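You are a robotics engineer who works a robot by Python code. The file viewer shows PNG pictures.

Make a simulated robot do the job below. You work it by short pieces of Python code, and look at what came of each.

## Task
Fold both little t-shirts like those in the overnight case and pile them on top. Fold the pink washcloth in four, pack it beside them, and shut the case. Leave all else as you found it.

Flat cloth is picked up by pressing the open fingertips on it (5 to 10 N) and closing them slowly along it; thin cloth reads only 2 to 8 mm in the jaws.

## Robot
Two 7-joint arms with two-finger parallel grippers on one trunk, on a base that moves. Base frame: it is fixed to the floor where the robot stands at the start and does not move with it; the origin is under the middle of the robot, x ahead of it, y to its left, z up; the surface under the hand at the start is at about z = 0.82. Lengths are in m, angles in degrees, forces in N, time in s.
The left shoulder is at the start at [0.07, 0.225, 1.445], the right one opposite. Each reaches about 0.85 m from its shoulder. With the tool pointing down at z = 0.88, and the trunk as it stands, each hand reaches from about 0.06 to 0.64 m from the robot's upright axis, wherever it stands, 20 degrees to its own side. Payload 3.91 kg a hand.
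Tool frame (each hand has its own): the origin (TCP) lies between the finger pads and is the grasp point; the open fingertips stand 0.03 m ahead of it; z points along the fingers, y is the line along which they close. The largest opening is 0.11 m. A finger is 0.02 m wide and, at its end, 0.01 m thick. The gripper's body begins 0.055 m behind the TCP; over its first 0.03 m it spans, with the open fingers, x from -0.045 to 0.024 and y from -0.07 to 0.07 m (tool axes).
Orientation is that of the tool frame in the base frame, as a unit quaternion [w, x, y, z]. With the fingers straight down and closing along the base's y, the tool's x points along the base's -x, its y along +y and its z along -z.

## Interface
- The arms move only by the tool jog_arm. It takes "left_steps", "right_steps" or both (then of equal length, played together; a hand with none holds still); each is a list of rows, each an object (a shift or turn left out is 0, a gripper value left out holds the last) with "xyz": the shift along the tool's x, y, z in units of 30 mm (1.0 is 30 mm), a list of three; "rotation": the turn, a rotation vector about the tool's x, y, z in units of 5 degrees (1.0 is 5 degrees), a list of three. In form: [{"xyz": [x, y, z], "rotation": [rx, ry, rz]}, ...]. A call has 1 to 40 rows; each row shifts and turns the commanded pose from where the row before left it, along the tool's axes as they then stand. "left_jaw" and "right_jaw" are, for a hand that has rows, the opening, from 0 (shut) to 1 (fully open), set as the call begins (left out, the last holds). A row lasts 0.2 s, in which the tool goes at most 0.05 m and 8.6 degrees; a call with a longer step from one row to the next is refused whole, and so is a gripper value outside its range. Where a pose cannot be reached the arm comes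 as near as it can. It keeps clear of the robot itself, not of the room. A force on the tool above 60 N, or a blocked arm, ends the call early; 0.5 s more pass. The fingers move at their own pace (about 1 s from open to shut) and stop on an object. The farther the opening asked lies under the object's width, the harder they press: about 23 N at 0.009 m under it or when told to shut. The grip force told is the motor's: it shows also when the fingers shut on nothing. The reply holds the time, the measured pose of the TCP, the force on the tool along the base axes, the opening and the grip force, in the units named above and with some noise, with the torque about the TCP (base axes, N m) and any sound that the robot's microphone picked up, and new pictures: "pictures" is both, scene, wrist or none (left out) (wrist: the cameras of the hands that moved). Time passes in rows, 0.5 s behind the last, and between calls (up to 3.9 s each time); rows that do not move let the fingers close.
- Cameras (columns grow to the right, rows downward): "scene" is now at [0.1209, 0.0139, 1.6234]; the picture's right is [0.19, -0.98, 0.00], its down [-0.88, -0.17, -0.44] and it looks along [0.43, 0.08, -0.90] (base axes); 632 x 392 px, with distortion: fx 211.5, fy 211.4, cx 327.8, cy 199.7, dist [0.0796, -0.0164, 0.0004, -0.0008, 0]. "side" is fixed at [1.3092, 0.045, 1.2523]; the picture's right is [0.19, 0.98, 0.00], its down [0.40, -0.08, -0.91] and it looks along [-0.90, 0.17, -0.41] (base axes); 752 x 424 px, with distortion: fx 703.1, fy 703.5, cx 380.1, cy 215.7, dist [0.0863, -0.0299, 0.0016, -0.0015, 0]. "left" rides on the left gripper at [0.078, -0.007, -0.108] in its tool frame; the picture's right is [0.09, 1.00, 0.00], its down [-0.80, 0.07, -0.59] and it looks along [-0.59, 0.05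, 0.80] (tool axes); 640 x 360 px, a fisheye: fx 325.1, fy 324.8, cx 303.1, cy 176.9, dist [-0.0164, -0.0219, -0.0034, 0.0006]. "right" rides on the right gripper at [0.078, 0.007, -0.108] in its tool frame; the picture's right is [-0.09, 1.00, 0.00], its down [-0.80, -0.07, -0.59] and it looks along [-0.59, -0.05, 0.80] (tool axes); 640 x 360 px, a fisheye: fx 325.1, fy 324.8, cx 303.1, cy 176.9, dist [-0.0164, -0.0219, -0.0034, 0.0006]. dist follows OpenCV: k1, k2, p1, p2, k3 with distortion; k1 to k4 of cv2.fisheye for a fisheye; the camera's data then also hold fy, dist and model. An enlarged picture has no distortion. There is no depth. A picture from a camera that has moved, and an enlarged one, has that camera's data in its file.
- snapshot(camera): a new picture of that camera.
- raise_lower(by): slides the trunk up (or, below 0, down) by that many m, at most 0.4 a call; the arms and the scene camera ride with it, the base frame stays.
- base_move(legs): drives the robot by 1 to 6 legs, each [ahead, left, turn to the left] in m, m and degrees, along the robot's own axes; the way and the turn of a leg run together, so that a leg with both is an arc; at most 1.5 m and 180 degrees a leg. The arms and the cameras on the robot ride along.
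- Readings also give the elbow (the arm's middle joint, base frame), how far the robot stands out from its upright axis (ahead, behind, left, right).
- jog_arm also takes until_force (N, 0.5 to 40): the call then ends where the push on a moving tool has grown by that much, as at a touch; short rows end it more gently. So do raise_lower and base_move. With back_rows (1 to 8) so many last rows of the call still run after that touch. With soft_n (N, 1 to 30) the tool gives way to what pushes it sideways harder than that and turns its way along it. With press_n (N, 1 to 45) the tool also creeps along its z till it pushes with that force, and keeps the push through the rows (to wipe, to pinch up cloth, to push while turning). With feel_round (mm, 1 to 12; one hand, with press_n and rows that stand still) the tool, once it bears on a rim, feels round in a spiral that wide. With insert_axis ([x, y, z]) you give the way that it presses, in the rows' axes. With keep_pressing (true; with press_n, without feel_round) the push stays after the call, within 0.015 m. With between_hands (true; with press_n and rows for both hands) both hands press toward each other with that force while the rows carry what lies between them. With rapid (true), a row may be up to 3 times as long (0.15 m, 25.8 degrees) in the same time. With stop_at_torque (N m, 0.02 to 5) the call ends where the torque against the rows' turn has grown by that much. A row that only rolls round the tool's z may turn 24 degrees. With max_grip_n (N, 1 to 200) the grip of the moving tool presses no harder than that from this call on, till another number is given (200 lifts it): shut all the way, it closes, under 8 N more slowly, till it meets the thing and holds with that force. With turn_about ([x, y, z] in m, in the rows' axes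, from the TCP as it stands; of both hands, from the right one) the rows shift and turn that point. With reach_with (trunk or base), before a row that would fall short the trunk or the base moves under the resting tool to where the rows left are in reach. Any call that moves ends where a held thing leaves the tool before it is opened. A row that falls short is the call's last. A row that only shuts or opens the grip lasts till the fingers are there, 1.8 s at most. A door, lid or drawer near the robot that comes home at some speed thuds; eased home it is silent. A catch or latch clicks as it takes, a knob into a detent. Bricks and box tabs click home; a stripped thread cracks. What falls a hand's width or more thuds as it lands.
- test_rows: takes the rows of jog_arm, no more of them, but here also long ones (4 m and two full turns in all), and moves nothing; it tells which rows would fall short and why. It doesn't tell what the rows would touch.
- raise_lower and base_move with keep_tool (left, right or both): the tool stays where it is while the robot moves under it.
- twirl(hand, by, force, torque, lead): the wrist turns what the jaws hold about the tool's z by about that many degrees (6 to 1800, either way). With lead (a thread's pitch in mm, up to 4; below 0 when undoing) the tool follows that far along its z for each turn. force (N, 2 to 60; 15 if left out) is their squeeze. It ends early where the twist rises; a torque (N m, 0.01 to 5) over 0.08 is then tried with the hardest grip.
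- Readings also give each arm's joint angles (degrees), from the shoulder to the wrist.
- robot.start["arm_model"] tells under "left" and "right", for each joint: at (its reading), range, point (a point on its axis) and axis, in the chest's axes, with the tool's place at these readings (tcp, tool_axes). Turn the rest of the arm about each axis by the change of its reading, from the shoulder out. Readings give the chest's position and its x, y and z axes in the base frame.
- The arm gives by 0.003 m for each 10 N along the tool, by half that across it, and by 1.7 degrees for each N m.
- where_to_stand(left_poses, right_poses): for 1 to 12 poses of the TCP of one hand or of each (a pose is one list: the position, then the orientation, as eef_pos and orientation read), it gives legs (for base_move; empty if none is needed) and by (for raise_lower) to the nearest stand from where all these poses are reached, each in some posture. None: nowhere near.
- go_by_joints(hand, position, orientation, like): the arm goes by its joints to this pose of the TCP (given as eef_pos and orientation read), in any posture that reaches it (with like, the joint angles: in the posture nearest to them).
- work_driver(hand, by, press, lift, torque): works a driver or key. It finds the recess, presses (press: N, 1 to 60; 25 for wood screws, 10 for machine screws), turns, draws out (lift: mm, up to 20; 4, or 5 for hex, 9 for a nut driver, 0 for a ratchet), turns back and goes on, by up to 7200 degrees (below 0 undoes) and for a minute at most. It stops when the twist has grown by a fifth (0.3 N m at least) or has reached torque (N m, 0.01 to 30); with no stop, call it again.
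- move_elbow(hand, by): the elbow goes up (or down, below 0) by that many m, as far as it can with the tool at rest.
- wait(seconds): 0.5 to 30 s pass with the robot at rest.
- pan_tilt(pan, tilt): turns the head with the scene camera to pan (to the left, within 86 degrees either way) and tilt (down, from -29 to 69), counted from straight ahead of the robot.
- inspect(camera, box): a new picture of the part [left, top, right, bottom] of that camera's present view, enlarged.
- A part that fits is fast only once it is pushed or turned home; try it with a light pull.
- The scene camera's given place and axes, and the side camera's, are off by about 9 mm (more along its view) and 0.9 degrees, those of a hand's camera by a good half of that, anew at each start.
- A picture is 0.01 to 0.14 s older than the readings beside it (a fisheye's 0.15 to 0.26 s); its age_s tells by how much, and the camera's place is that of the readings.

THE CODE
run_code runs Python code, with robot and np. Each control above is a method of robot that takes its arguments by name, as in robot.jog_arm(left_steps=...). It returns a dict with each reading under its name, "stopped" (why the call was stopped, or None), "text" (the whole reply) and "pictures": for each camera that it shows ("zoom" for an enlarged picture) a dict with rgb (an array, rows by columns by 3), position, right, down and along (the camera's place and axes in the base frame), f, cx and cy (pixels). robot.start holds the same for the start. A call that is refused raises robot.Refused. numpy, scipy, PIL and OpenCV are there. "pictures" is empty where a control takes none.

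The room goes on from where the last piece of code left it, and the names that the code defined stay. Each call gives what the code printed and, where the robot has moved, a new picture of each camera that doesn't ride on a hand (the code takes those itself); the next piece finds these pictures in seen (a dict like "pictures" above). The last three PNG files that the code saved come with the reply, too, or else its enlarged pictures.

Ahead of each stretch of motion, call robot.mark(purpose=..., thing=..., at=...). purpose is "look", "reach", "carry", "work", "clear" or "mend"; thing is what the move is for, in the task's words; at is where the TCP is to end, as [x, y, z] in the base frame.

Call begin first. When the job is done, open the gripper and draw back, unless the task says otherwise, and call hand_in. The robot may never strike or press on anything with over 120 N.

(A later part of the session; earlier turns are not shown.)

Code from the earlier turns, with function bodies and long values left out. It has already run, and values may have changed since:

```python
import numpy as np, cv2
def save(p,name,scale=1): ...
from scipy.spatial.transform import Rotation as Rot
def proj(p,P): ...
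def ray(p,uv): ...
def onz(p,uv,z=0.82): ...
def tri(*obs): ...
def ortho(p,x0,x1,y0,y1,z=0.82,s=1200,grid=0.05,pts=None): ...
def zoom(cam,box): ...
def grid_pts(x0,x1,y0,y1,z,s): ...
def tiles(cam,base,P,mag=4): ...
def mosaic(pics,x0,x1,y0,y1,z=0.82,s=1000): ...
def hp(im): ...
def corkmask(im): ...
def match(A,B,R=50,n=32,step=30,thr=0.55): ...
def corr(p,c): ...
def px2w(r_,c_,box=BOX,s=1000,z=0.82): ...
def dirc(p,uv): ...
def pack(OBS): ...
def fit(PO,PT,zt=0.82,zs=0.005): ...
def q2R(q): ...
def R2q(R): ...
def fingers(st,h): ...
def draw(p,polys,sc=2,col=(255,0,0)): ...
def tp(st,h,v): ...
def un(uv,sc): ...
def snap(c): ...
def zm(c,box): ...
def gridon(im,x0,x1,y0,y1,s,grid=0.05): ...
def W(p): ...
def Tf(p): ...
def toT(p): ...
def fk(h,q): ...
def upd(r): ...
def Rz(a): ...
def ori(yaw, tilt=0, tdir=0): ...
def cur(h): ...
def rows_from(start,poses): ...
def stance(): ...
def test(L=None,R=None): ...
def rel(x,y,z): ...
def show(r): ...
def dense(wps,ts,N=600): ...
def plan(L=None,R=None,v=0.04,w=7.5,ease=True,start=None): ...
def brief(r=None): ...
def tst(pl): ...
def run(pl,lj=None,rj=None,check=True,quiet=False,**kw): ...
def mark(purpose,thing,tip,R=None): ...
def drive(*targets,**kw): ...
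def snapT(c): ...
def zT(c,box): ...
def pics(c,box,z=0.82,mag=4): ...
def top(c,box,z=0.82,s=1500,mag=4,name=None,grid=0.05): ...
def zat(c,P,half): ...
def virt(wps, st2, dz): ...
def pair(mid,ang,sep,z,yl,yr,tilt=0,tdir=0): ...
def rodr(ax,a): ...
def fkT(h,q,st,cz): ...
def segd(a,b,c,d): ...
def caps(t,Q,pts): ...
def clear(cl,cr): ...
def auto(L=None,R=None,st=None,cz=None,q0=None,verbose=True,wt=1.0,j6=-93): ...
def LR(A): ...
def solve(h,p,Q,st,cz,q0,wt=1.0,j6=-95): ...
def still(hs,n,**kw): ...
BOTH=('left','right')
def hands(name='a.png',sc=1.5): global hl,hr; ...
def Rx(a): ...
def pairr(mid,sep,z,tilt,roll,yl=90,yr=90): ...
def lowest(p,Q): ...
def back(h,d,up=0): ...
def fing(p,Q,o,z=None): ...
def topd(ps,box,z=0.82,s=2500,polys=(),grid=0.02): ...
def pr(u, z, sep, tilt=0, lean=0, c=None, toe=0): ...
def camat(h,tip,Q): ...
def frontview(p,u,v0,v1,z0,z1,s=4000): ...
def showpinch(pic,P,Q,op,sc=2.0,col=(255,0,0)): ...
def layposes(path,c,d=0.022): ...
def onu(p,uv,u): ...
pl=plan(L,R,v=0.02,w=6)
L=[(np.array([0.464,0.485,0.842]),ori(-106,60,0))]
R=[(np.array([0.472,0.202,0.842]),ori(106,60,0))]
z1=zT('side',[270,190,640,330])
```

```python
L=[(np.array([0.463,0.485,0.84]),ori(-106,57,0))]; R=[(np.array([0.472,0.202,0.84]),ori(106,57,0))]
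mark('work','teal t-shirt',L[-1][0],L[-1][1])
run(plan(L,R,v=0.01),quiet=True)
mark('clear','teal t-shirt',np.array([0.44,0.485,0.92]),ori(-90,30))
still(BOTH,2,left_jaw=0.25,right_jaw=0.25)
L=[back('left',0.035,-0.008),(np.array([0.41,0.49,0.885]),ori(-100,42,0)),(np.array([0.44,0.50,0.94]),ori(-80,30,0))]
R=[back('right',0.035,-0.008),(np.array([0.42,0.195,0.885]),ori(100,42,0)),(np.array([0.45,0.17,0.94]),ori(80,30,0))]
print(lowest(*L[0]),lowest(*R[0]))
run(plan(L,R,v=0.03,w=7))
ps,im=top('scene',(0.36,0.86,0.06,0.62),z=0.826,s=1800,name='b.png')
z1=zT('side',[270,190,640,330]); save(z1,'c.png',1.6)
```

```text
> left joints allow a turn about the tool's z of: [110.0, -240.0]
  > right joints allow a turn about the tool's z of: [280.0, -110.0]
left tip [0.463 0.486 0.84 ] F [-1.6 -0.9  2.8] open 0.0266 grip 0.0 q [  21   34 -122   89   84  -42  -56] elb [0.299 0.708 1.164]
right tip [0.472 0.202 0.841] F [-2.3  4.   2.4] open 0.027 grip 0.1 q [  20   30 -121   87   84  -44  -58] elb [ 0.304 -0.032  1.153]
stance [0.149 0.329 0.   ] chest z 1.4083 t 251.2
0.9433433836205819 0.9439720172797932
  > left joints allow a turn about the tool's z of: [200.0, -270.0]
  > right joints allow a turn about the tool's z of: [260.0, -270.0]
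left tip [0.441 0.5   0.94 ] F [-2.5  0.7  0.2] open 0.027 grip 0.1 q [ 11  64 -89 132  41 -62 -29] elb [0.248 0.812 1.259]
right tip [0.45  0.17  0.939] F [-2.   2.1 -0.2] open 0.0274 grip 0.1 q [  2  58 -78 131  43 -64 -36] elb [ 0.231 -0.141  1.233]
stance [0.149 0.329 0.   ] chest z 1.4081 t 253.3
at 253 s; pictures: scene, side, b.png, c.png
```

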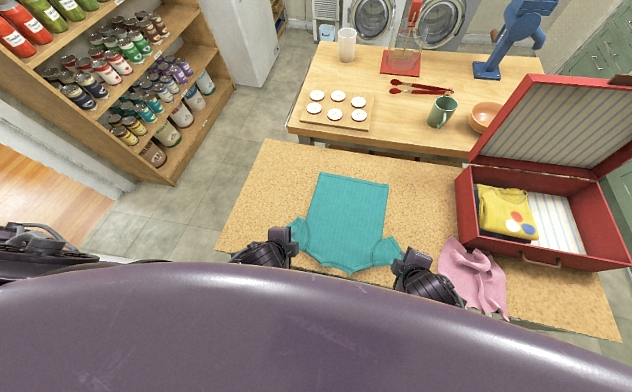

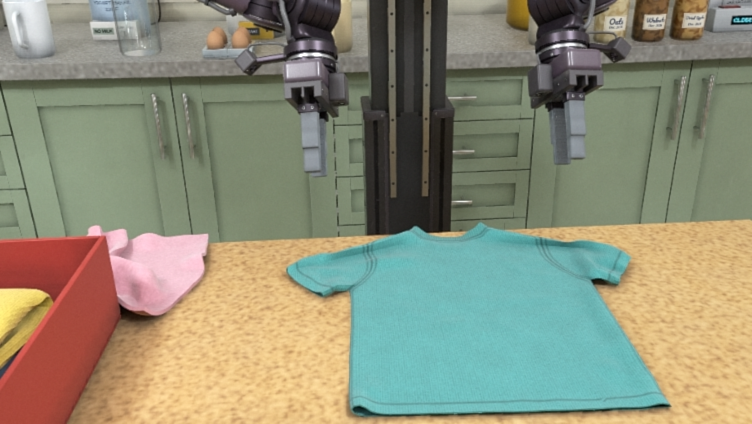

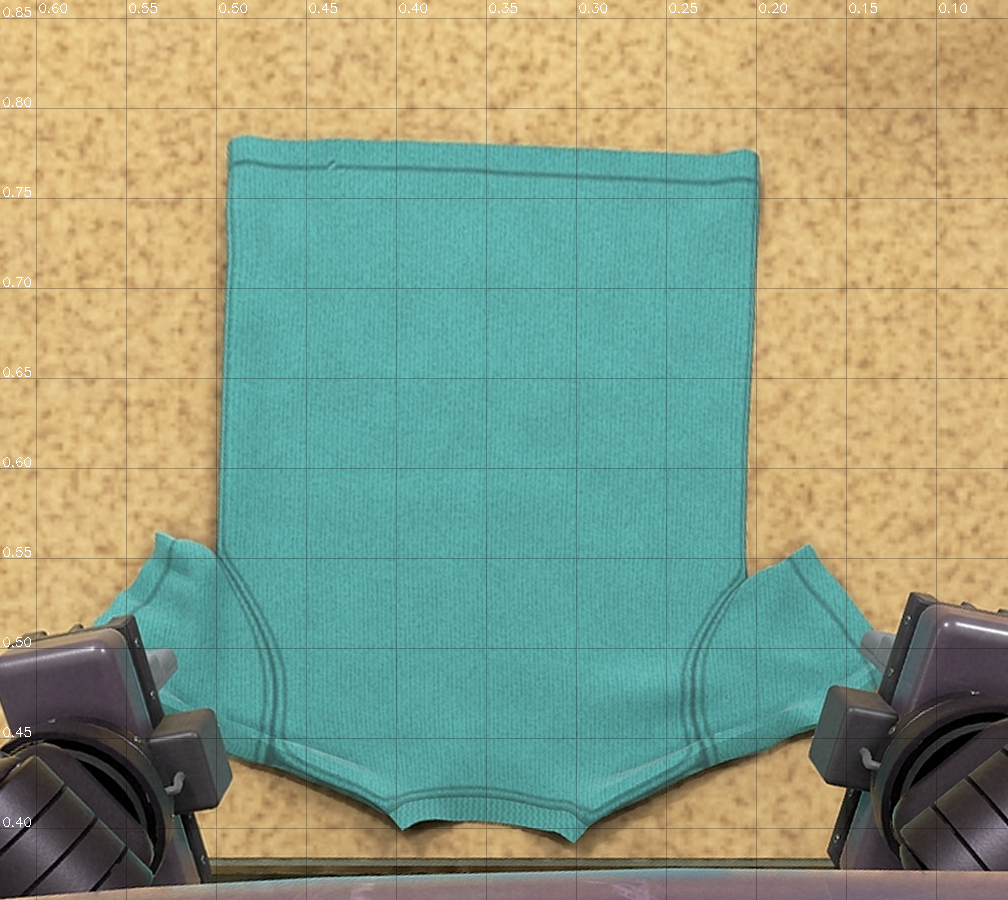

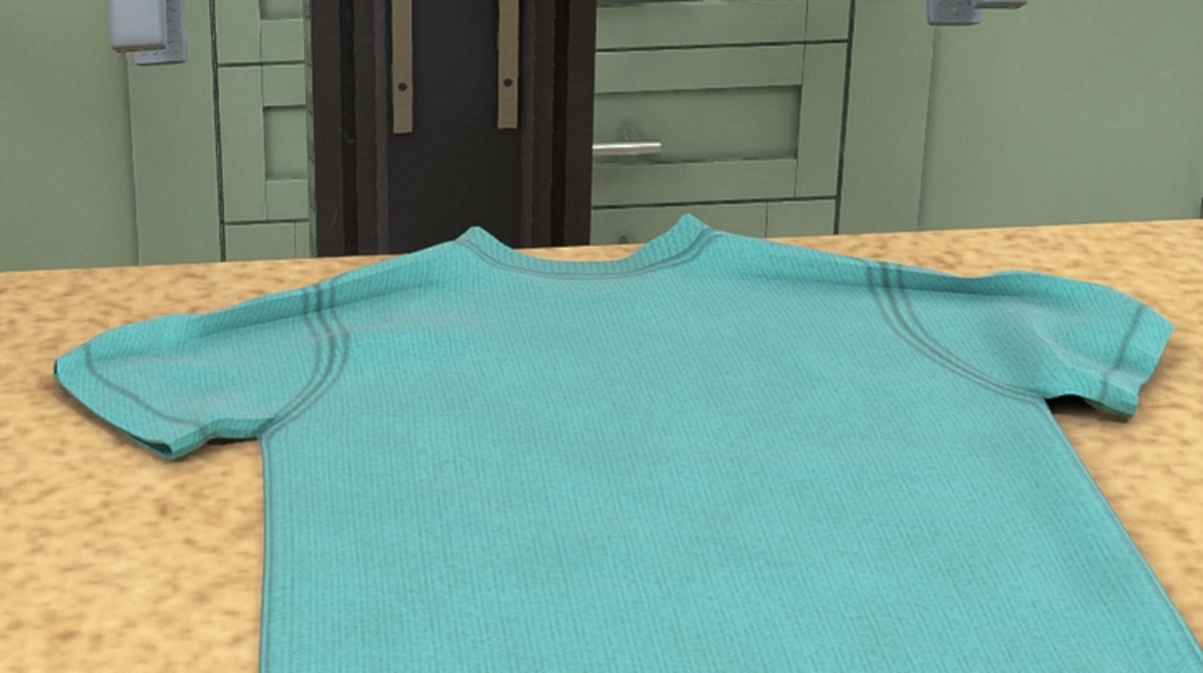

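```python
def cv(u): return 0.346+(0.779-u)*0.018
def foldpath(u,sg,pts,off=0.0):
    # sg -1: right side (flap moves to +v); pts: (s,h,tilt)
    return [(np.array([u,cv(u)+off+sg*s,0.823+h]),ori(0,t,90*sg)) for s,h,t in pts]
far=[(0.134,0.05,0),(0.134,0.002,0),(0.115,0.02,5),(0.085,0.033,18),(0.06,0.027,28),(0.045,0.015,35)]
near=[(0.212,0.05,0),(0.212,0.002,0),(0.17,0.045,5),(0.09,0.075,18),(0.02,0.06,28),(-0.033,0.02,35)]
Lf=foldpath(0.495,-1,near); Rf=foldpath(0.762,-1,far)
qn={'left':[5,0,-15,100,0,-92,0],'right':[5,0,-15,100,0,-92,0]}
for st2,cz in(((0.16,0.115,25),1.408),((0.16,0.115,25),1.34)):
    print(st2,cz); _=auto(Lf,Rf,st=st2,cz=cz,q0=qn)
    print(tst(plan(virt(Lf,st2,cz-1.408),virt(Rf,st2,cz-1.408))))
```

```text
(0.16, 0.115, 25) 1.408
0  l e0.000 dev  1 q[  4  -6 -55  83   0 -89  30] elbz 1.11 r e0.000 dev  0 q[ 29  -3  -6  53   0 -83  31] elbz 1.16 clr 0.011
1  l e0.000 dev  2 q[  5  -6 -56  74   0 -80  32] elbz 1.11 r e0.000 dev  0 q[ 33  -4  -5  39   0 -73  32] elbz 1.17 clr 0.041
2  l e0.000 dev  2 q[ -2  -4 -44  88   0 -86  19] elbz 1.11 r e0.000 dev  0 q[ 39  -5 -12  34   0 -76  37] elbz 1.19 clr 0.055
3  l e0.000 dev 11 q[-12  -6 -25 101   0 -85   0] elbz 1.11 r e0.000 dev 10 q[ 43  -6 -27  30  -6 -75  53] elbz 1.20 clr 0.107
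4  l e0.000 dev 22 q[-10  -6 -16  99  -1 -85  -8] elbz 1.11 r e0.001 dev 23 q[ 45  -6 -38  27 -14 -68  67] elbz 1.21 clr 0.101
5  l e0.000 dev 29 q[ -4  -6  -9  88  -2 -85 -13] elbz 1.11 r e0.001 dev 33 q[ 46  -6 -45  25 -17 -61  73] elbz 1.21 clr 0.093
left hand would fall short: row 13, 14, 20, 21, 22, 23, 24, 25 (row 13: the arm would meet the other arm; short by 0.004 m and 2.0 degrees; another posture of the arm reaches the last pose; with reach_with the robot looks for a place from which the rows are in reach)
right hand would fall short: row 20, 21, 22, 23, 24, 25 (row 20: the arm is stretched; short by 0.005 m and 2.0 degrees; no clear posture reaches the last pose from here; it does with the base 0.071 m ahead and 0.071 to the left and the trunk moved by -0.15; with reach_with the robot looks for a place from which the rows are in reach)
(0.16, 0.115, 25) 1.34
0  l e0.000 dev 11 q[  4   1 -58 100  -3 -91  37] elbz 1.04 r e0.000 dev  6 q[ 24  -1  -8  72  -2 -91  36] elbz 1.08 clr 0.024
1  l e0.000 dev  4 q[  4  -3 -56  88  -1 -90  33] elbz 1.04 r e0.000 dev  0 q[ 29  -3  -6  57   0 -86  32] elbz 1.09 clr 0.010
2  l e0.000 dev 11 q[ -3   3 -49 104  -3 -88  28] elbz 1.04 r e0.000 dev  0 q[ 34  -3 -12  53   0 -90  37] elbz 1.10 clr 0.061
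3  l e0.000 dev 18 q[-18  -6 -25 116   0 -85  -1] elbz 1.05 r e0.000 dev  5 q[ 43  -6 -25  39  -1 -90  47] elbz 1.14 clr 0.103
4  l e0.000 dev 26 q[-17  -6 -17 114   1 -85  -8] elbz 1.05 r e0.001 dev 17 q[ 43  -6 -35  40  -3 -85  54] elbz 1.14 clr 0.116
5  l e0.000 dev 32 q[-12  -6 -10 106   1 -86 -14] elbz 1.04 r e0.001 dev 26 q[ 43  -6 -41  39  -5 -81  59] elbz 1.14 clr 0.105
right hand would fall short: row 22, 23, 24, 25 (row 22: the arm is stretched; short by 0.013 m and 4.0 degrees; the last pose is in reach with the trunk moved by -0.25 m; with reach_with the robot looks for a place from which the rows are in reach)
at 253 s; pictures: scene, side
```

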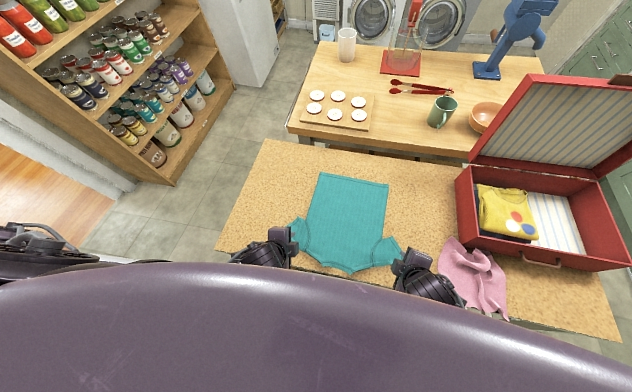

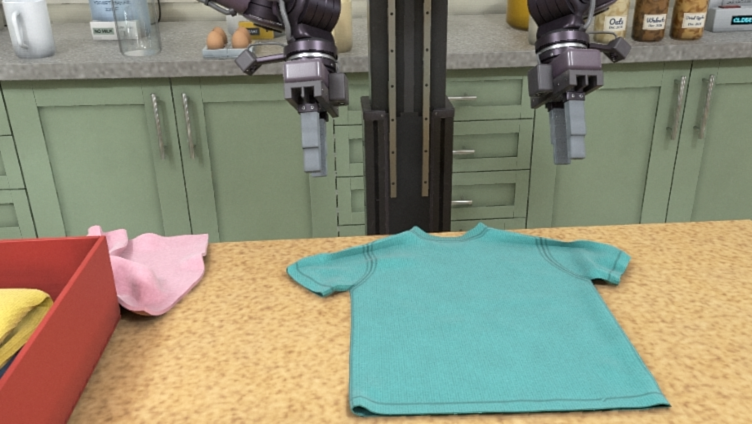

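```python
far=[(0.134,0.05,0),(0.134,0.002,0),(0.115,0.02,5),(0.085,0.033,15),(0.06,0.027,24),(0.045,0.015,30)]
near=[(0.212,0.05,0),(0.212,0.002,0),(0.17,0.045,3),(0.09,0.075,8),(0.02,0.06,14),(-0.033,0.02,20)]
Rf=foldpath(0.495,-1,near); Lf=foldpath(0.762,-1,far)
for st2,cz in(((0.16,0.41,-26),1.408),((0.16,0.41,-26),1.35),((0.16,0.36,-15),1.37),((0.16,0.47,-30),1.38)):
    print(st2,cz); _=auto(Lf,Rf,st=st2,cz=cz)
    print(tst(plan(virt(Lf,st2,cz-1.408),virt(Rf,st2,cz-1.408))))
```

```text
(0.16, 0.41, -26) 1.408
0  l e0.000 dev  6 q[ 40  -6 -16  37 -12 -71  54] elbz 1.19 r e0.000 dev  6 q[ -5   2 -21  96   0 -85  -6] elbz 1.11 clr 0.125
1  l e0.000 dev  9 q[ 44  -6 -19  22 -15 -56  58] elbz 1.21 r e0.000 dev  0 q[  0   0 -20  83   0 -83  -6] elbz 1.11 clr 0.115
2  l e0.000 dev  1 q[ 43  -6  -8  27 -12 -66  48] elbz 1.20 r e0.000 dev  5 q[ -3   5 -31  95   0 -85   5] elbz 1.11 clr 0.130
3  l e0.000 dev  3 q[ 29  -6   3  50 -11 -71  36] elbz 1.16 r e0.000 dev  9 q[  5  11 -53  99  -2 -89  30] elbz 1.11 clr 0.081
4  l e0.000 dev  4 q[ 22  -6  16  57 -25 -66  38] elbz 1.14 r e0.000 dev  7 q[ 13   3 -66  88  -2 -92  41] elbz 1.12 clr 0.020
5  l e0.000 dev  1 q[ 28   7   7  43 -52 -48  63] elbz 1.16 r e0.000 dev  9 q[ 17  -6 -76  71   0 -88  48] elbz 1.13 clr 0.046
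left hand would fall short: row 17 (row 17: the arm is stretched; short by 0.031 m and 1.0 degrees; another posture of the arm reaches the last pose; with reach_with the robot looks for a place from which the rows are in reach)
right hand would fall short: row 24, 25 (row 24: the arm would meet the robot's body; short by 0.02 m and 2.0 degrees; no clear posture reaches the last pose from here; it does with the base 0.0 m ahead and 0.1 to the left; it does with the tool turned by [28.0, 10.0, 0.0] degrees about the base axes; with reach_with the robot looks for a place from which the rows are in reach)
(0.16, 0.41, -26) 1.35
0  l e0.001 dev 14 q[ 43   7 -31  51 -55 -62 103] elbz 1.14 r e0.000 dev 13 q[-10   4 -20 109   0 -85  -6] elbz 1.05 clr 0.132
1  l e0.000 dev  6 q[ 53  -1 -35  22 -48 -55  94] elbz 1.19 r e0.000 dev  7 q[ -6   2 -20  98   0 -85  -6] elbz 1.05 clr 0.133
2  l e0.000 dev  1 q[ 54   1 -26  22 -55 -59  93] elbz 1.19 r e0.000 dev 13 q[ -8   8 -30 109   0 -85   4] elbz 1.05 clr 0.147
3  l e0.003 dev 11 q[ 52   2  -1  22 -55 -71  76] elbz 1.18 r e0.000 dev 17 q[  5  16 -54 111  -4 -90  34] elbz 1.06 clr 0.151
4  l e0.004 dev 15 q[ 48   4  18  22 -55 -74  61] elbz 1.17 r e0.000 dev 16 q[ 12   9 -66 103  -3 -92  42] elbz 1.06 clr 0.105
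5  l e0.003 dev 15 q[ 45   5  29  22 -55 -73  51] elbz 1.15 r e0.000 dev 13 q[ 16  -1 -74  86  -1 -93  47] elbz 1.06 clr 0.069
right hand would fall short: row 24, 25 (row 24: the arm would meet the robot's body; short by 0.039 m and 3.0 degrees; no clear posture reaches the last pose from here; it does with the base 0.0 m ahead and 0.1 to the left; it does with the tool turned by [28.0, 10.0, 0.0] degrees about the base axes; with reach_with the robot looks for a place from which the rows are in reach)
(0.16, 0.36, -15) 1.37
0  l e0.000 dev  8 q[ 56  -6 -41  24 -53 -52  96] elbz 1.22 r e0.000 dev 10 q[-17   6 -17 112   0 -85   3] elbz 1.08 clr 0.136
1  l e0.000 dev 11 q[ 49  -6 -39  25 -39 -50  83] elbz 1.19 r e0.000 dev  4 q[-12   4 -17 101   0 -85   3] elbz 1.07 clr 0.118
2  l e0.000 dev  4 q[ 52  -5 -33  22 -47 -53  84] elbz 1.20 r e0.000 dev 10 q[-12  12 -29 110  -1 -86  17] elbz 1.08 clr 0.133
3  l e0.000 dev  4 q[ 51  -1 -18  22 -55 -56  78] elbz 1.20 r e0.000 dev 13 q[  1  16 -51 111  -2 -92  39] elbz 1.08 clr 0.135
4  l e0.001 dev  7 q[ 47   1   0  22 -55 -59  63] elbz 1.18 r e0.000 dev 14 q[  8   9 -62 101  -1 -93  47] elbz 1.08 clr 0.096
5  l e0.001 dev  6 q[ 44   3   9  22 -55 -57  54] elbz 1.17 r e0.000 dev 12 q[ 14  -2 -70  82   0 -93  52] elbz 1.08 clr 0.062
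left hand would fall short: row 16 (row 16: joint 4 at its end (1 is at the shoulder); short by 0.02 m and 0.0 degrees; another posture of the arm reaches the last pose; with reach_with the robot looks for a place from which the rows are in reach)
right hand would fall short: row 23, 24 (row 23: the arm would meet the robot's body; short by 0.014 m and 1.0 degrees; no clear posture reaches the last pose from here; it does with the base 0.0 m ahead and 0.1 to the left; it does with the tool turned by [30.0, 4.0, 0.0] degrees about the base axes; with reach_with the robot looks for a place from which the rows are in reach)
(0.16, 0.47, -30) 1.38
0  l e0.000 dev  5 q[ 52  -6 -18  22 -28 -66  72] elbz 1.21 r e0.000 dev  9 q[ -3   0 -15  97   1 -86 -17] elbz 1.08 clr 0.139
1  l e0.000 dev 11 q[ 47  -6 -21  22 -18 -56  66] elbz 1.19 r e0.000 dev  2 q[  3  -1 -15  84   0 -85 -15] elbz 1.08 clr 0.117
2  l e0.000 dev  1 q[ 49  -6 -10  22 -18 -65  58] elbz 1.20 r e0.000 dev  9 q[ -3   4 -25  98   0 -85  -5] elbz 1.08 clr 0.136
3  l e0.000 dev  4 q[ 31  -6   0  52 -11 -72  44] elbz 1.13 r e0.000 dev 14 q[  0  12 -44 106  -1 -86  15] elbz 1.08 clr 0.117
4  l e0.000 dev  5 q[ 23  -6  12  60 -25 -67  46] elbz 1.11 r e0.000 dev 12 q[ 13  10 -64  97  -3 -91  36] elbz 1.09 clr 0.052
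5  l e0.000 dev  1 q[ 28   8   2  48 -53 -47  75] elbz 1.13 r e0.000 dev  7 q[ 17  -1 -73  80  -2 -92  43] elbz 1.10 clr 0.057
left hand would fall short: row 16, 17 (row 16: the arm is stretched; short by 0.004 m and 2.0 degrees; another posture of the arm reaches the last pose; with reach_with the robot looks for a place from which the rows are in reach)
at 253 s; pictures: scene, side
```

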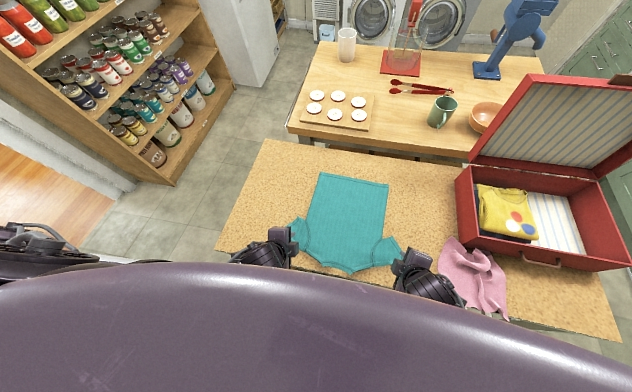

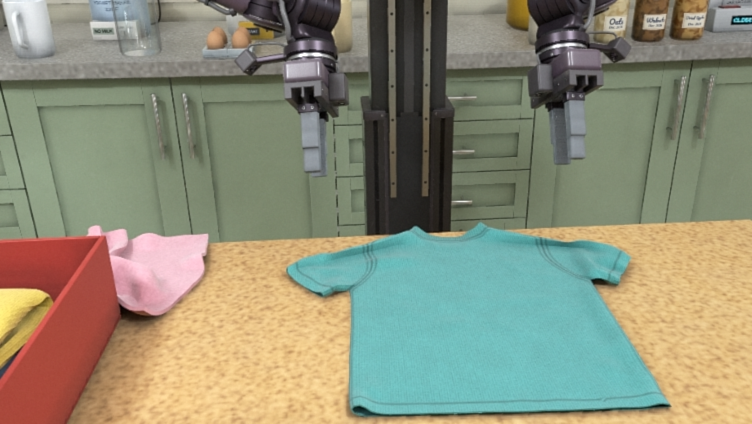

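```python
def fp(u,sg,pts,fw=0,off=0.0):
    return [(np.array([u,cv(u)+off+sg*s,0.823+h]),Rot.from_euler('y',-fw,degrees=True).as_matrix()@ori(0,t,90*sg)) for s,h,t in pts]
near=[(0.212,0.05,0),(0.212,0.002,0),(0.17,0.045,2),(0.09,0.075,6),(0.02,0.06,10),(-0.033,0.02,15)]
Rf=fp(0.495,-1,near,3); Lf=fp(0.762,-1,far,4)
import io,contextlib
for v_ in (0.43,0.47):
  for hd in (-30,-38):
    for cz in (1.36,1.408):
        st2=(0.16,v_,hd)
        t=tst(plan(virt(Lf,st2,cz-1.408),virt(Rf,st2,cz-1.408)))
        b=io.StringIO()
        with contextlib.redirect_stdout(b): _=auto(Lf,Rf,st=st2,cz=cz,q0=qn)
        ls=b.getvalue().strip().split('\n')
        print(st2,cz,t[:110].replace('\n',' '),'|',[l.split('clr')[1] for l in ls],[(int(l.split('dev')[1][:3]),int(l.split('dev')[2][:3])) for l in ls])
```

```text
(0.16, 0.43, -30) 1.36 right hand would fall short: row 25 (row 25: the arm would meet the robot's body; short by 0.02 m and 1.0 degr | [' 0.139', ' 0.126', ' 0.134', ' 0.085', ' 0.039', ' 0.042'] [(1, 9), (2, 3), (0, 9), (4, 13), (9, 10), (3, 6)]
(0.16, 0.43, -30) 1.408 left hand would fall short: row 17 (row 17: the arm is stretched; short by 0.009 m and 0.0 degrees; another po | [' 0.125', ' 0.118', ' 0.122', ' 0.090', ' 0.028', ' 0.032'] [(2, 3), (5, 0), (0, 2), (2, 7), (3, 4), (1, 3)]
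(0.16, 0.43, -38) 1.36 right hand would fall short: row 24, 25, 26 (row 24: the arm would meet the robot's body; short by 0.005 m and | [' 0.141', ' 0.129', ' 0.133', ' 0.073', ' 0.018', ' 0.046'] [(0, 9), (0, 2), (0, 9), (2, 13), (10, 10), (6, 9)]
(0.16, 0.43, -38) 1.408 right hand would fall short: row 24, 25, 26 (row 24: the arm would meet the robot's body; short by 0.01 m and  | [' 0.128', ' 0.125', ' 0.121', ' 0.076', ' 0.010', ' 0.055'] [(0, 2), (0, 0), (0, 1), (1, 7), (5, 4), (1, 10)]
(0.16, 0.47, -30) 1.36 left hand would fall short: row 17 (row 17: the arm is stretched; short by 0.005 m and 0.0 degrees; another po | [' 0.125', ' 0.122', ' 0.132', ' 0.130', ' 0.123', ' 0.112'] [(8, 9), (6, 2), (1, 8), (3, 13), (2, 11), (1, 6)]
(0.16, 0.47, -30) 1.408 left hand would fall short: row 16, 17 (row 16: the arm is stretched; short by 0.008 m and 3.0 degrees; anothe | [' 0.121', ' 0.108', ' 0.119', ' 0.122', ' 0.107', ' 0.059'] [(6, 2), (13, 0), (2, 2), (0, 7), (0, 4), (1, 0)]
(0.16, 0.47, -38) 1.36 right hand would fall short: row 25, 26 (row 25: the arm would meet the robot's body; short by 0.006 m and 0.0 | [' 0.141', ' 0.128', ' 0.133', ' 0.093', ' 0.041', ' 0.054'] [(0, 9), (0, 2), (0, 8), (2, 13), (9, 11), (3, 5)]
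(0.16, 0.47, -38) 1.408 right hand would fall short: row 25, 26 (row 25: the arm would meet the robot's body; short by 0.02 m and 1.0  | [' 0.127', ' 0.121', ' 0.121', ' 0.096', ' 0.034', ' -0.001'] [(1, 2), (3, 0), (0, 1), (1, 7), (3, 4), (3, 4)]
at 253 s; pictures: scene, side
```

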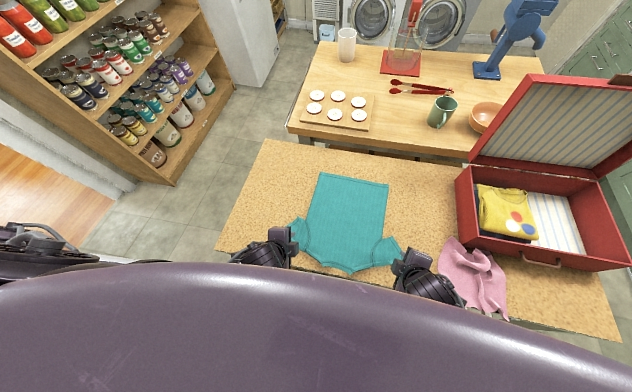

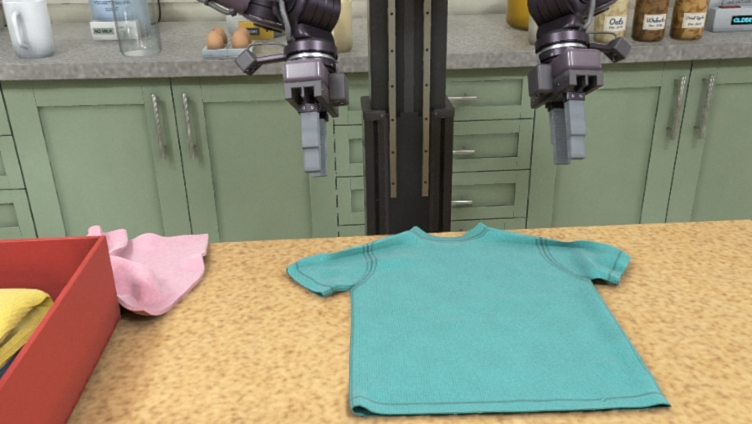

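```python
near=[(0.212,0.05,0),(0.212,0.002,0),(0.17,0.045,2),(0.09,0.075,4),(0.02,0.06,7),(-0.033,0.02,10)]
Rf=fp(0.495,-1,near,3); Lf=fp(0.762,-1,far,5)
for st2,cz in(((0.16,0.465,-32),1.36),((0.16,0.465,-32),1.34),((0.16,0.48,-34),1.36)):
    print(st2,cz,tst(plan(virt(Lf,st2,cz-1.408),virt(Rf,st2,cz-1.408))))
```

```text
(0.16, 0.465, -32) 1.36 every row is in reach
(0.16, 0.465, -32) 1.34 every row is in reach
(0.16, 0.48, -34) 1.36 every row is in reach
at 253 s; pictures: scene, side
```

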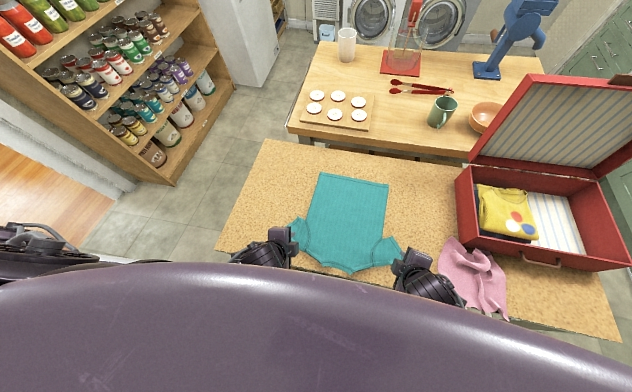

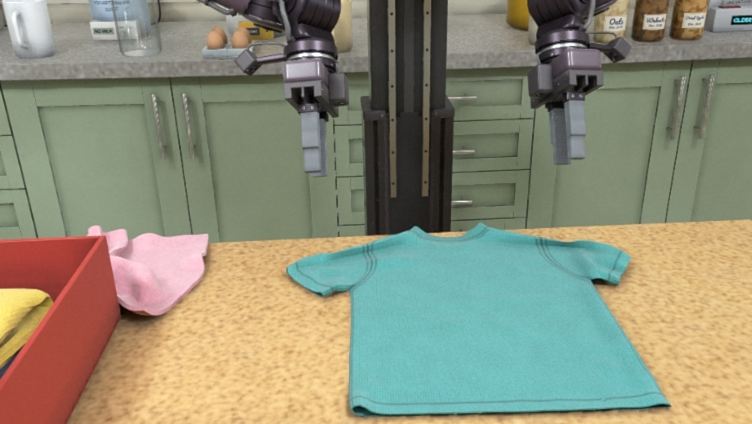

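```python
mark('reach','teal t-shirt',Rf[0][0],Rf[0][1])
drive((0.16,0.468,-32))
r=upd(robot.raise_lower(by=-0.053))
L=[(np.array([0.66,0.32,0.92]),ori(-40,15,-20)),Lf[0]]; R=[(np.array([0.43,0.14,0.90]),ori(20,12,0)),Rf[0]]
pl=plan(L,R,v=0.04,w=8); print(tst(pl))
run(pl,lj=0.3,rj=0.3)
zl2_=zT('left',[200,40,420,200]); zr2_=zT('right',[200,40,420,200])
a=showpinch(zl2_,Lf[1][0],Lf[1][1],0.033,1.2); b=showpinch(zr2_,Rf[1][0],Rf[1][1],0.033,1.2)
save(np.hstack([a,b]),'a.png',1)
```

```text
left tip [0.497 0.461 0.94 ] F [-1.6  1.5  0.7] open 0.027 grip 0.0 q [ 11  63 -89 132  42 -62 -29] elb [0.498 0.828 1.259]
right tip [0.332 0.175 0.939] F [-0.3  3.2  0.5] open 0.0274 grip 0.0 q [  2  58 -78 131  43 -64 -36] elb [-0.018  0.027  1.232]
stance [  0.159   0.468 -31.8  ] chest z 1.4082 t 255.4
every row is in reach
  > left joints allow a turn about the tool's z of: [280.0, -80.0]
  > right joints allow a turn about the tool's z of: [0.0, -170.0]
left tip [0.762 0.211 0.872] F [-0.5  1.7  0.5] open 0.0331 grip 0.1 q [ 42  -9 -14  42   8 -81  40] elb [0.491 0.468 1.147]
right tip [0.495 0.14  0.873] F [-0.9  0.6  0.5] open 0.0334 grip 0.1 q [  3   0 -21  97  15 -96 -26] elb [0.133 0.228 1.056]
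stance [  0.16    0.468 -31.8  ] chest z 1.3546 t 261.2
at 261 s; pictures: scene, side, a.png
```

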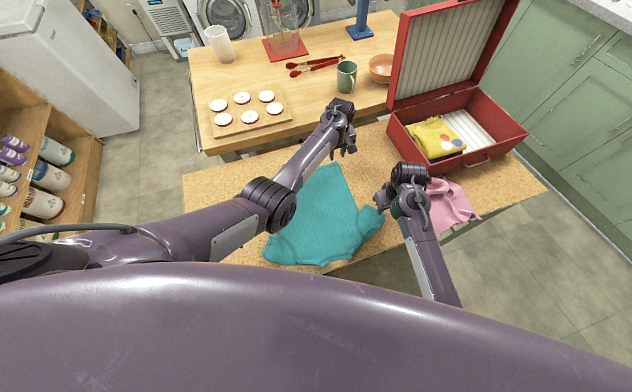

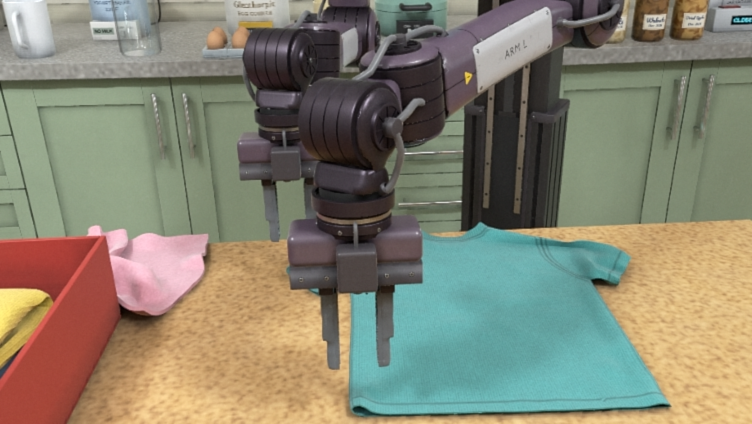

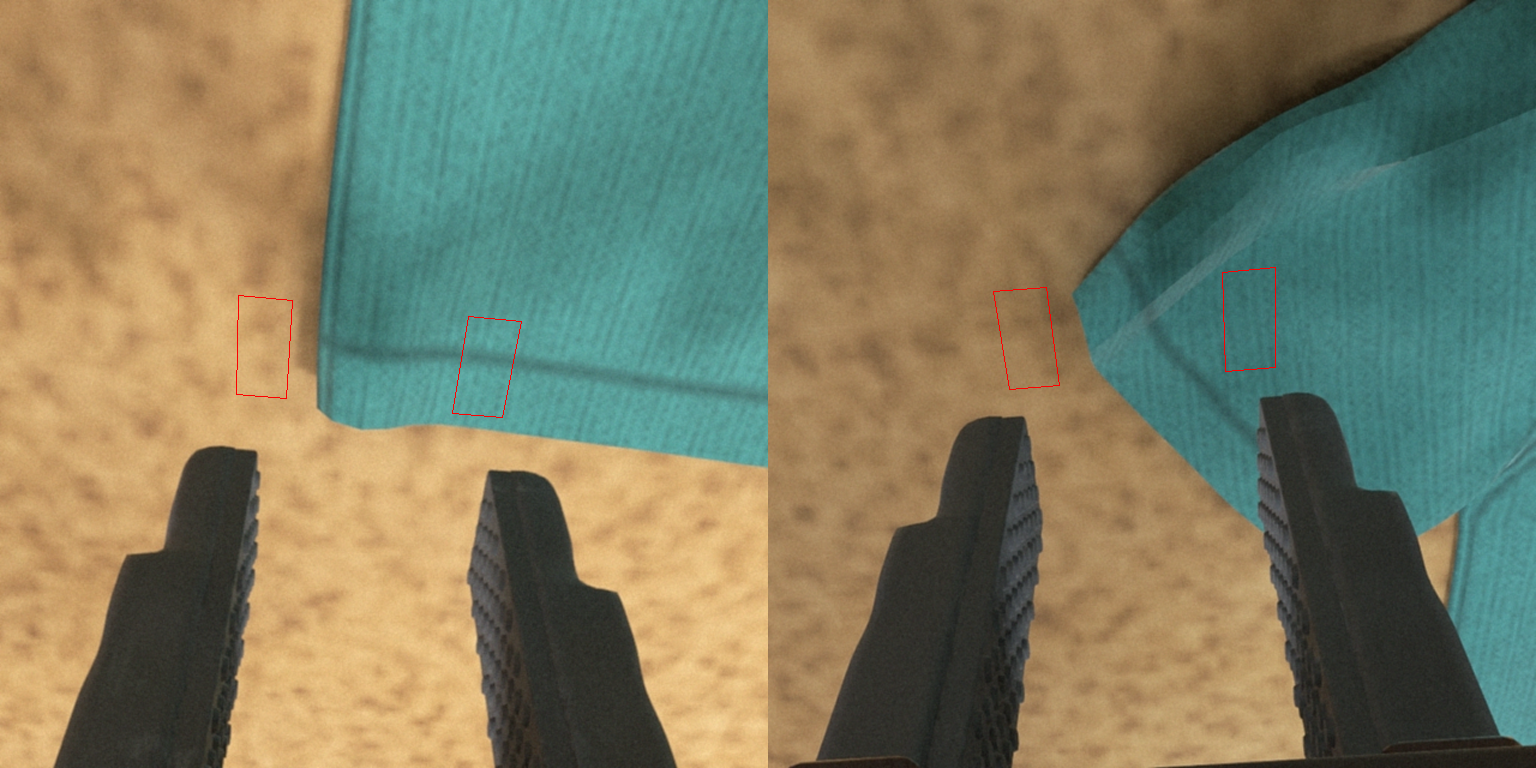

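```python
PL=Lf[1][0]+np.array([-0.002,0.001,0.002]); PR=Rf[1][0]+np.array([-0.003,0.001,0.002])
mark('work','teal t-shirt',PL,Lf[1][1])
run(plan([(PL,Lf[1][1])],[(PR,Rf[1][1])],v=0.02),quiet=True)
still(BOTH,5,press_n=7)
still(BOTH,7,press_n=7,left_jaw=0,right_jaw=0,max_grip_n=25)
hands()
ps,im=top('side',(0.38,0.82,0.08,0.6),z=0.823,s=1800,name='b.png')
```

```text
> left joints allow a turn about the tool's z of: [250.0, -150.0]
  > right joints allow a turn about the tool's z of: [100.0, -310.0]
left tip [0.761 0.213 0.822] F [0.2 2.  6.9] open 0.0334 grip 0.9 q [ 47 -10 -12  26   6 -70  42] elb [0.5   0.454 1.167]
right tip [0.492 0.14  0.822] F [-0.6  0.7  5.6] open 0.0334 grip 0.1 q [  2  -2 -19  89  14 -88 -27] elb [0.132 0.239 1.056]
stance [  0.16    0.468 -31.8  ] chest z 1.3547 t 264.7
  > left joints allow a turn about the tool's z of: [250.0, -150.0]
  > right joints allow a turn about the tool's z of: [100.0, -310.0]
left tip [0.762 0.213 0.822] F [-1.3  2.9  8.1] open 0.0027 grip 22.4 q [ 47 -10 -12  25   6 -69  41] elb [0.502 0.454 1.168]
right tip [0.492 0.141 0.822] F [-1.4  0.3  4.7] open 0.0027 grip 23.1 q [  2  -2 -19  89  14 -88 -27] elb [0.132 0.239 1.056]
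stance [  0.16    0.468 -31.8  ] chest z 1.3547 t 266.9
at 267 s; pictures: scene, side, a.png, b.png
```

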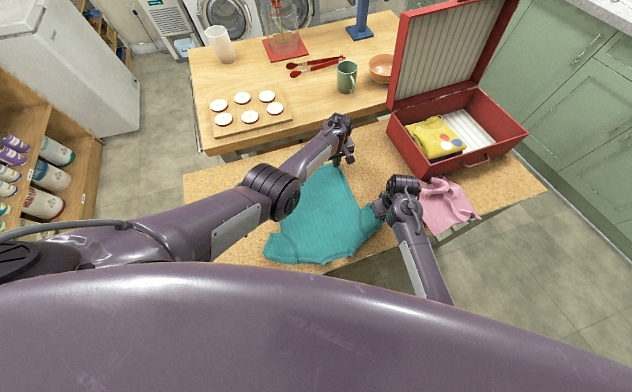

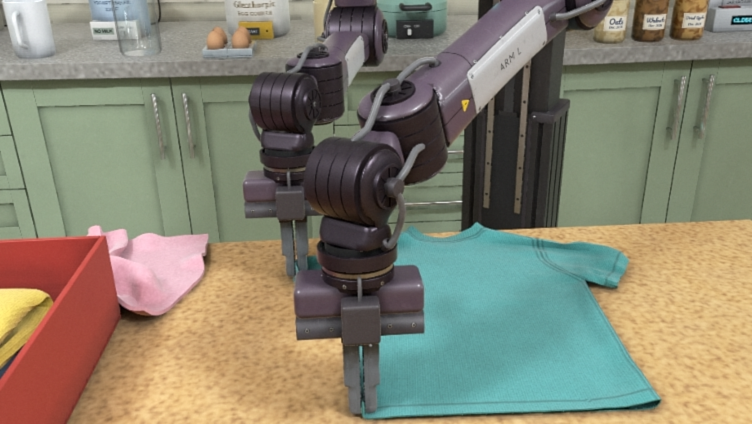

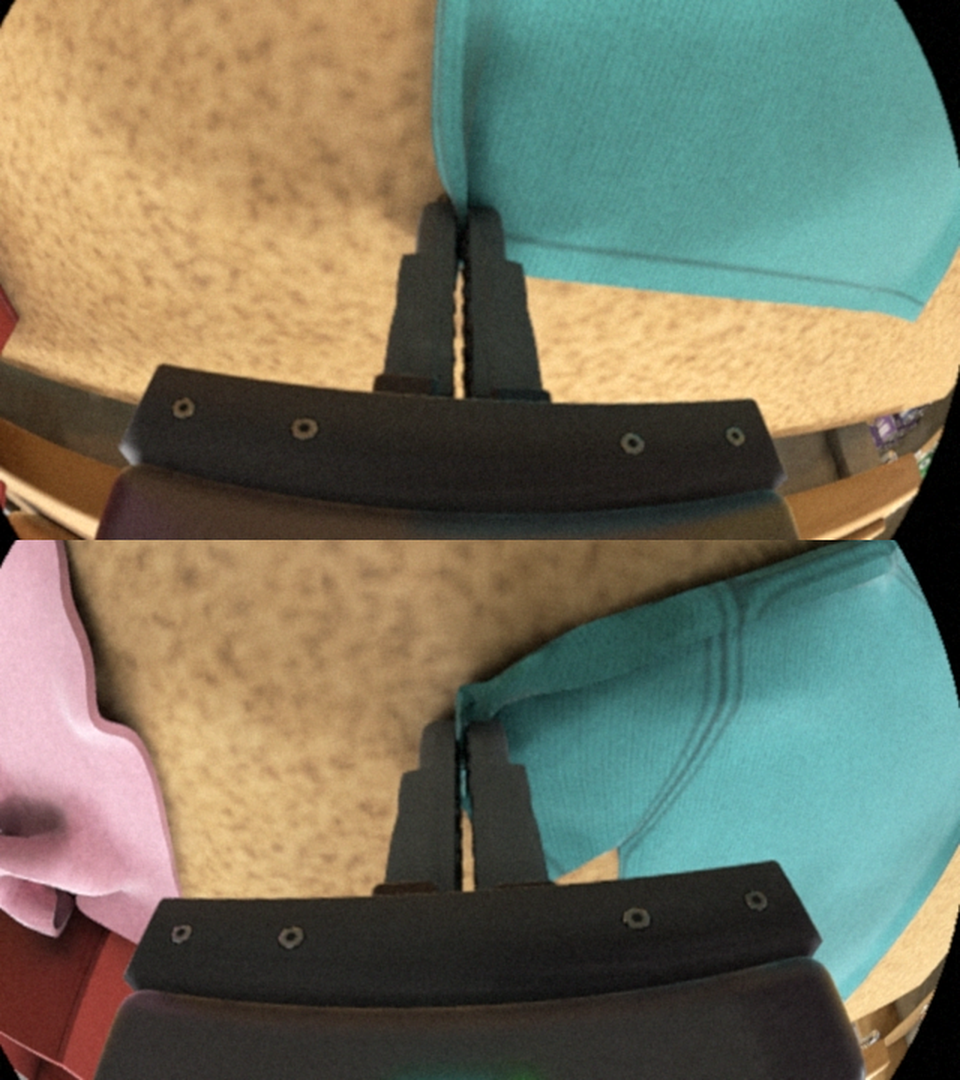

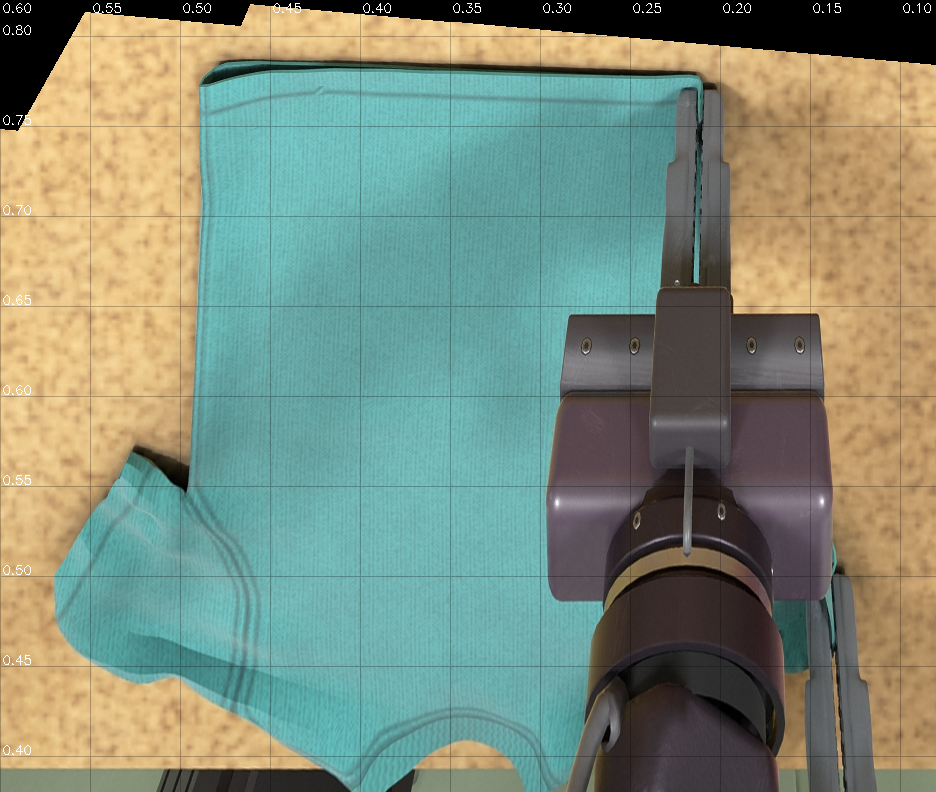

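```python
far=[(0.115,0.02,5),(0.087,0.034,15),(0.062,0.029,24),(0.043,0.017,30)]
near=[(0.17,0.045,2),(0.095,0.075,4),(0.025,0.06,7),(-0.03,0.025,10)]
Rf=fp(0.492,-1,near,3,-0.004); Lf=fp(0.761,-1,far,5,-0.004)
mark('work','teal t-shirt',Rf[-1][0],Rf[-1][1])
run(plan(Lf,Rf,v=0.02,w=5))
hands()
ps,im=top('scene',(0.36,0.82,0.15,0.6),z=0.828,s=2000,name='b.png')
z1=zT('side',[340,200,690,424]); save(z1,'c.png',1.4)
```

```text
> left joints allow a turn about the tool's z of: [350.0, -10.0]
  > right joints allow a turn about the tool's z of: [190.0, -30.0]
left tip [0.76  0.299 0.837] F [-1.9  0.1  1.1] open 0.0027 grip 23.0 q [ 20  -8  24  67 -40 -67  47] elb [0.421 0.534 1.081]
right tip [0.492 0.377 0.846] F [0.5 0.1 0.5] open 0.0027 grip 22.8 q [ 11  -4 -55  84 -36 -96  60] elb [0.177 0.238 1.065]
stance [  0.16    0.468 -31.8  ] chest z 1.3554 t 272.8
at 273 s; pictures: scene, side, a.png, b.png, c.png
```

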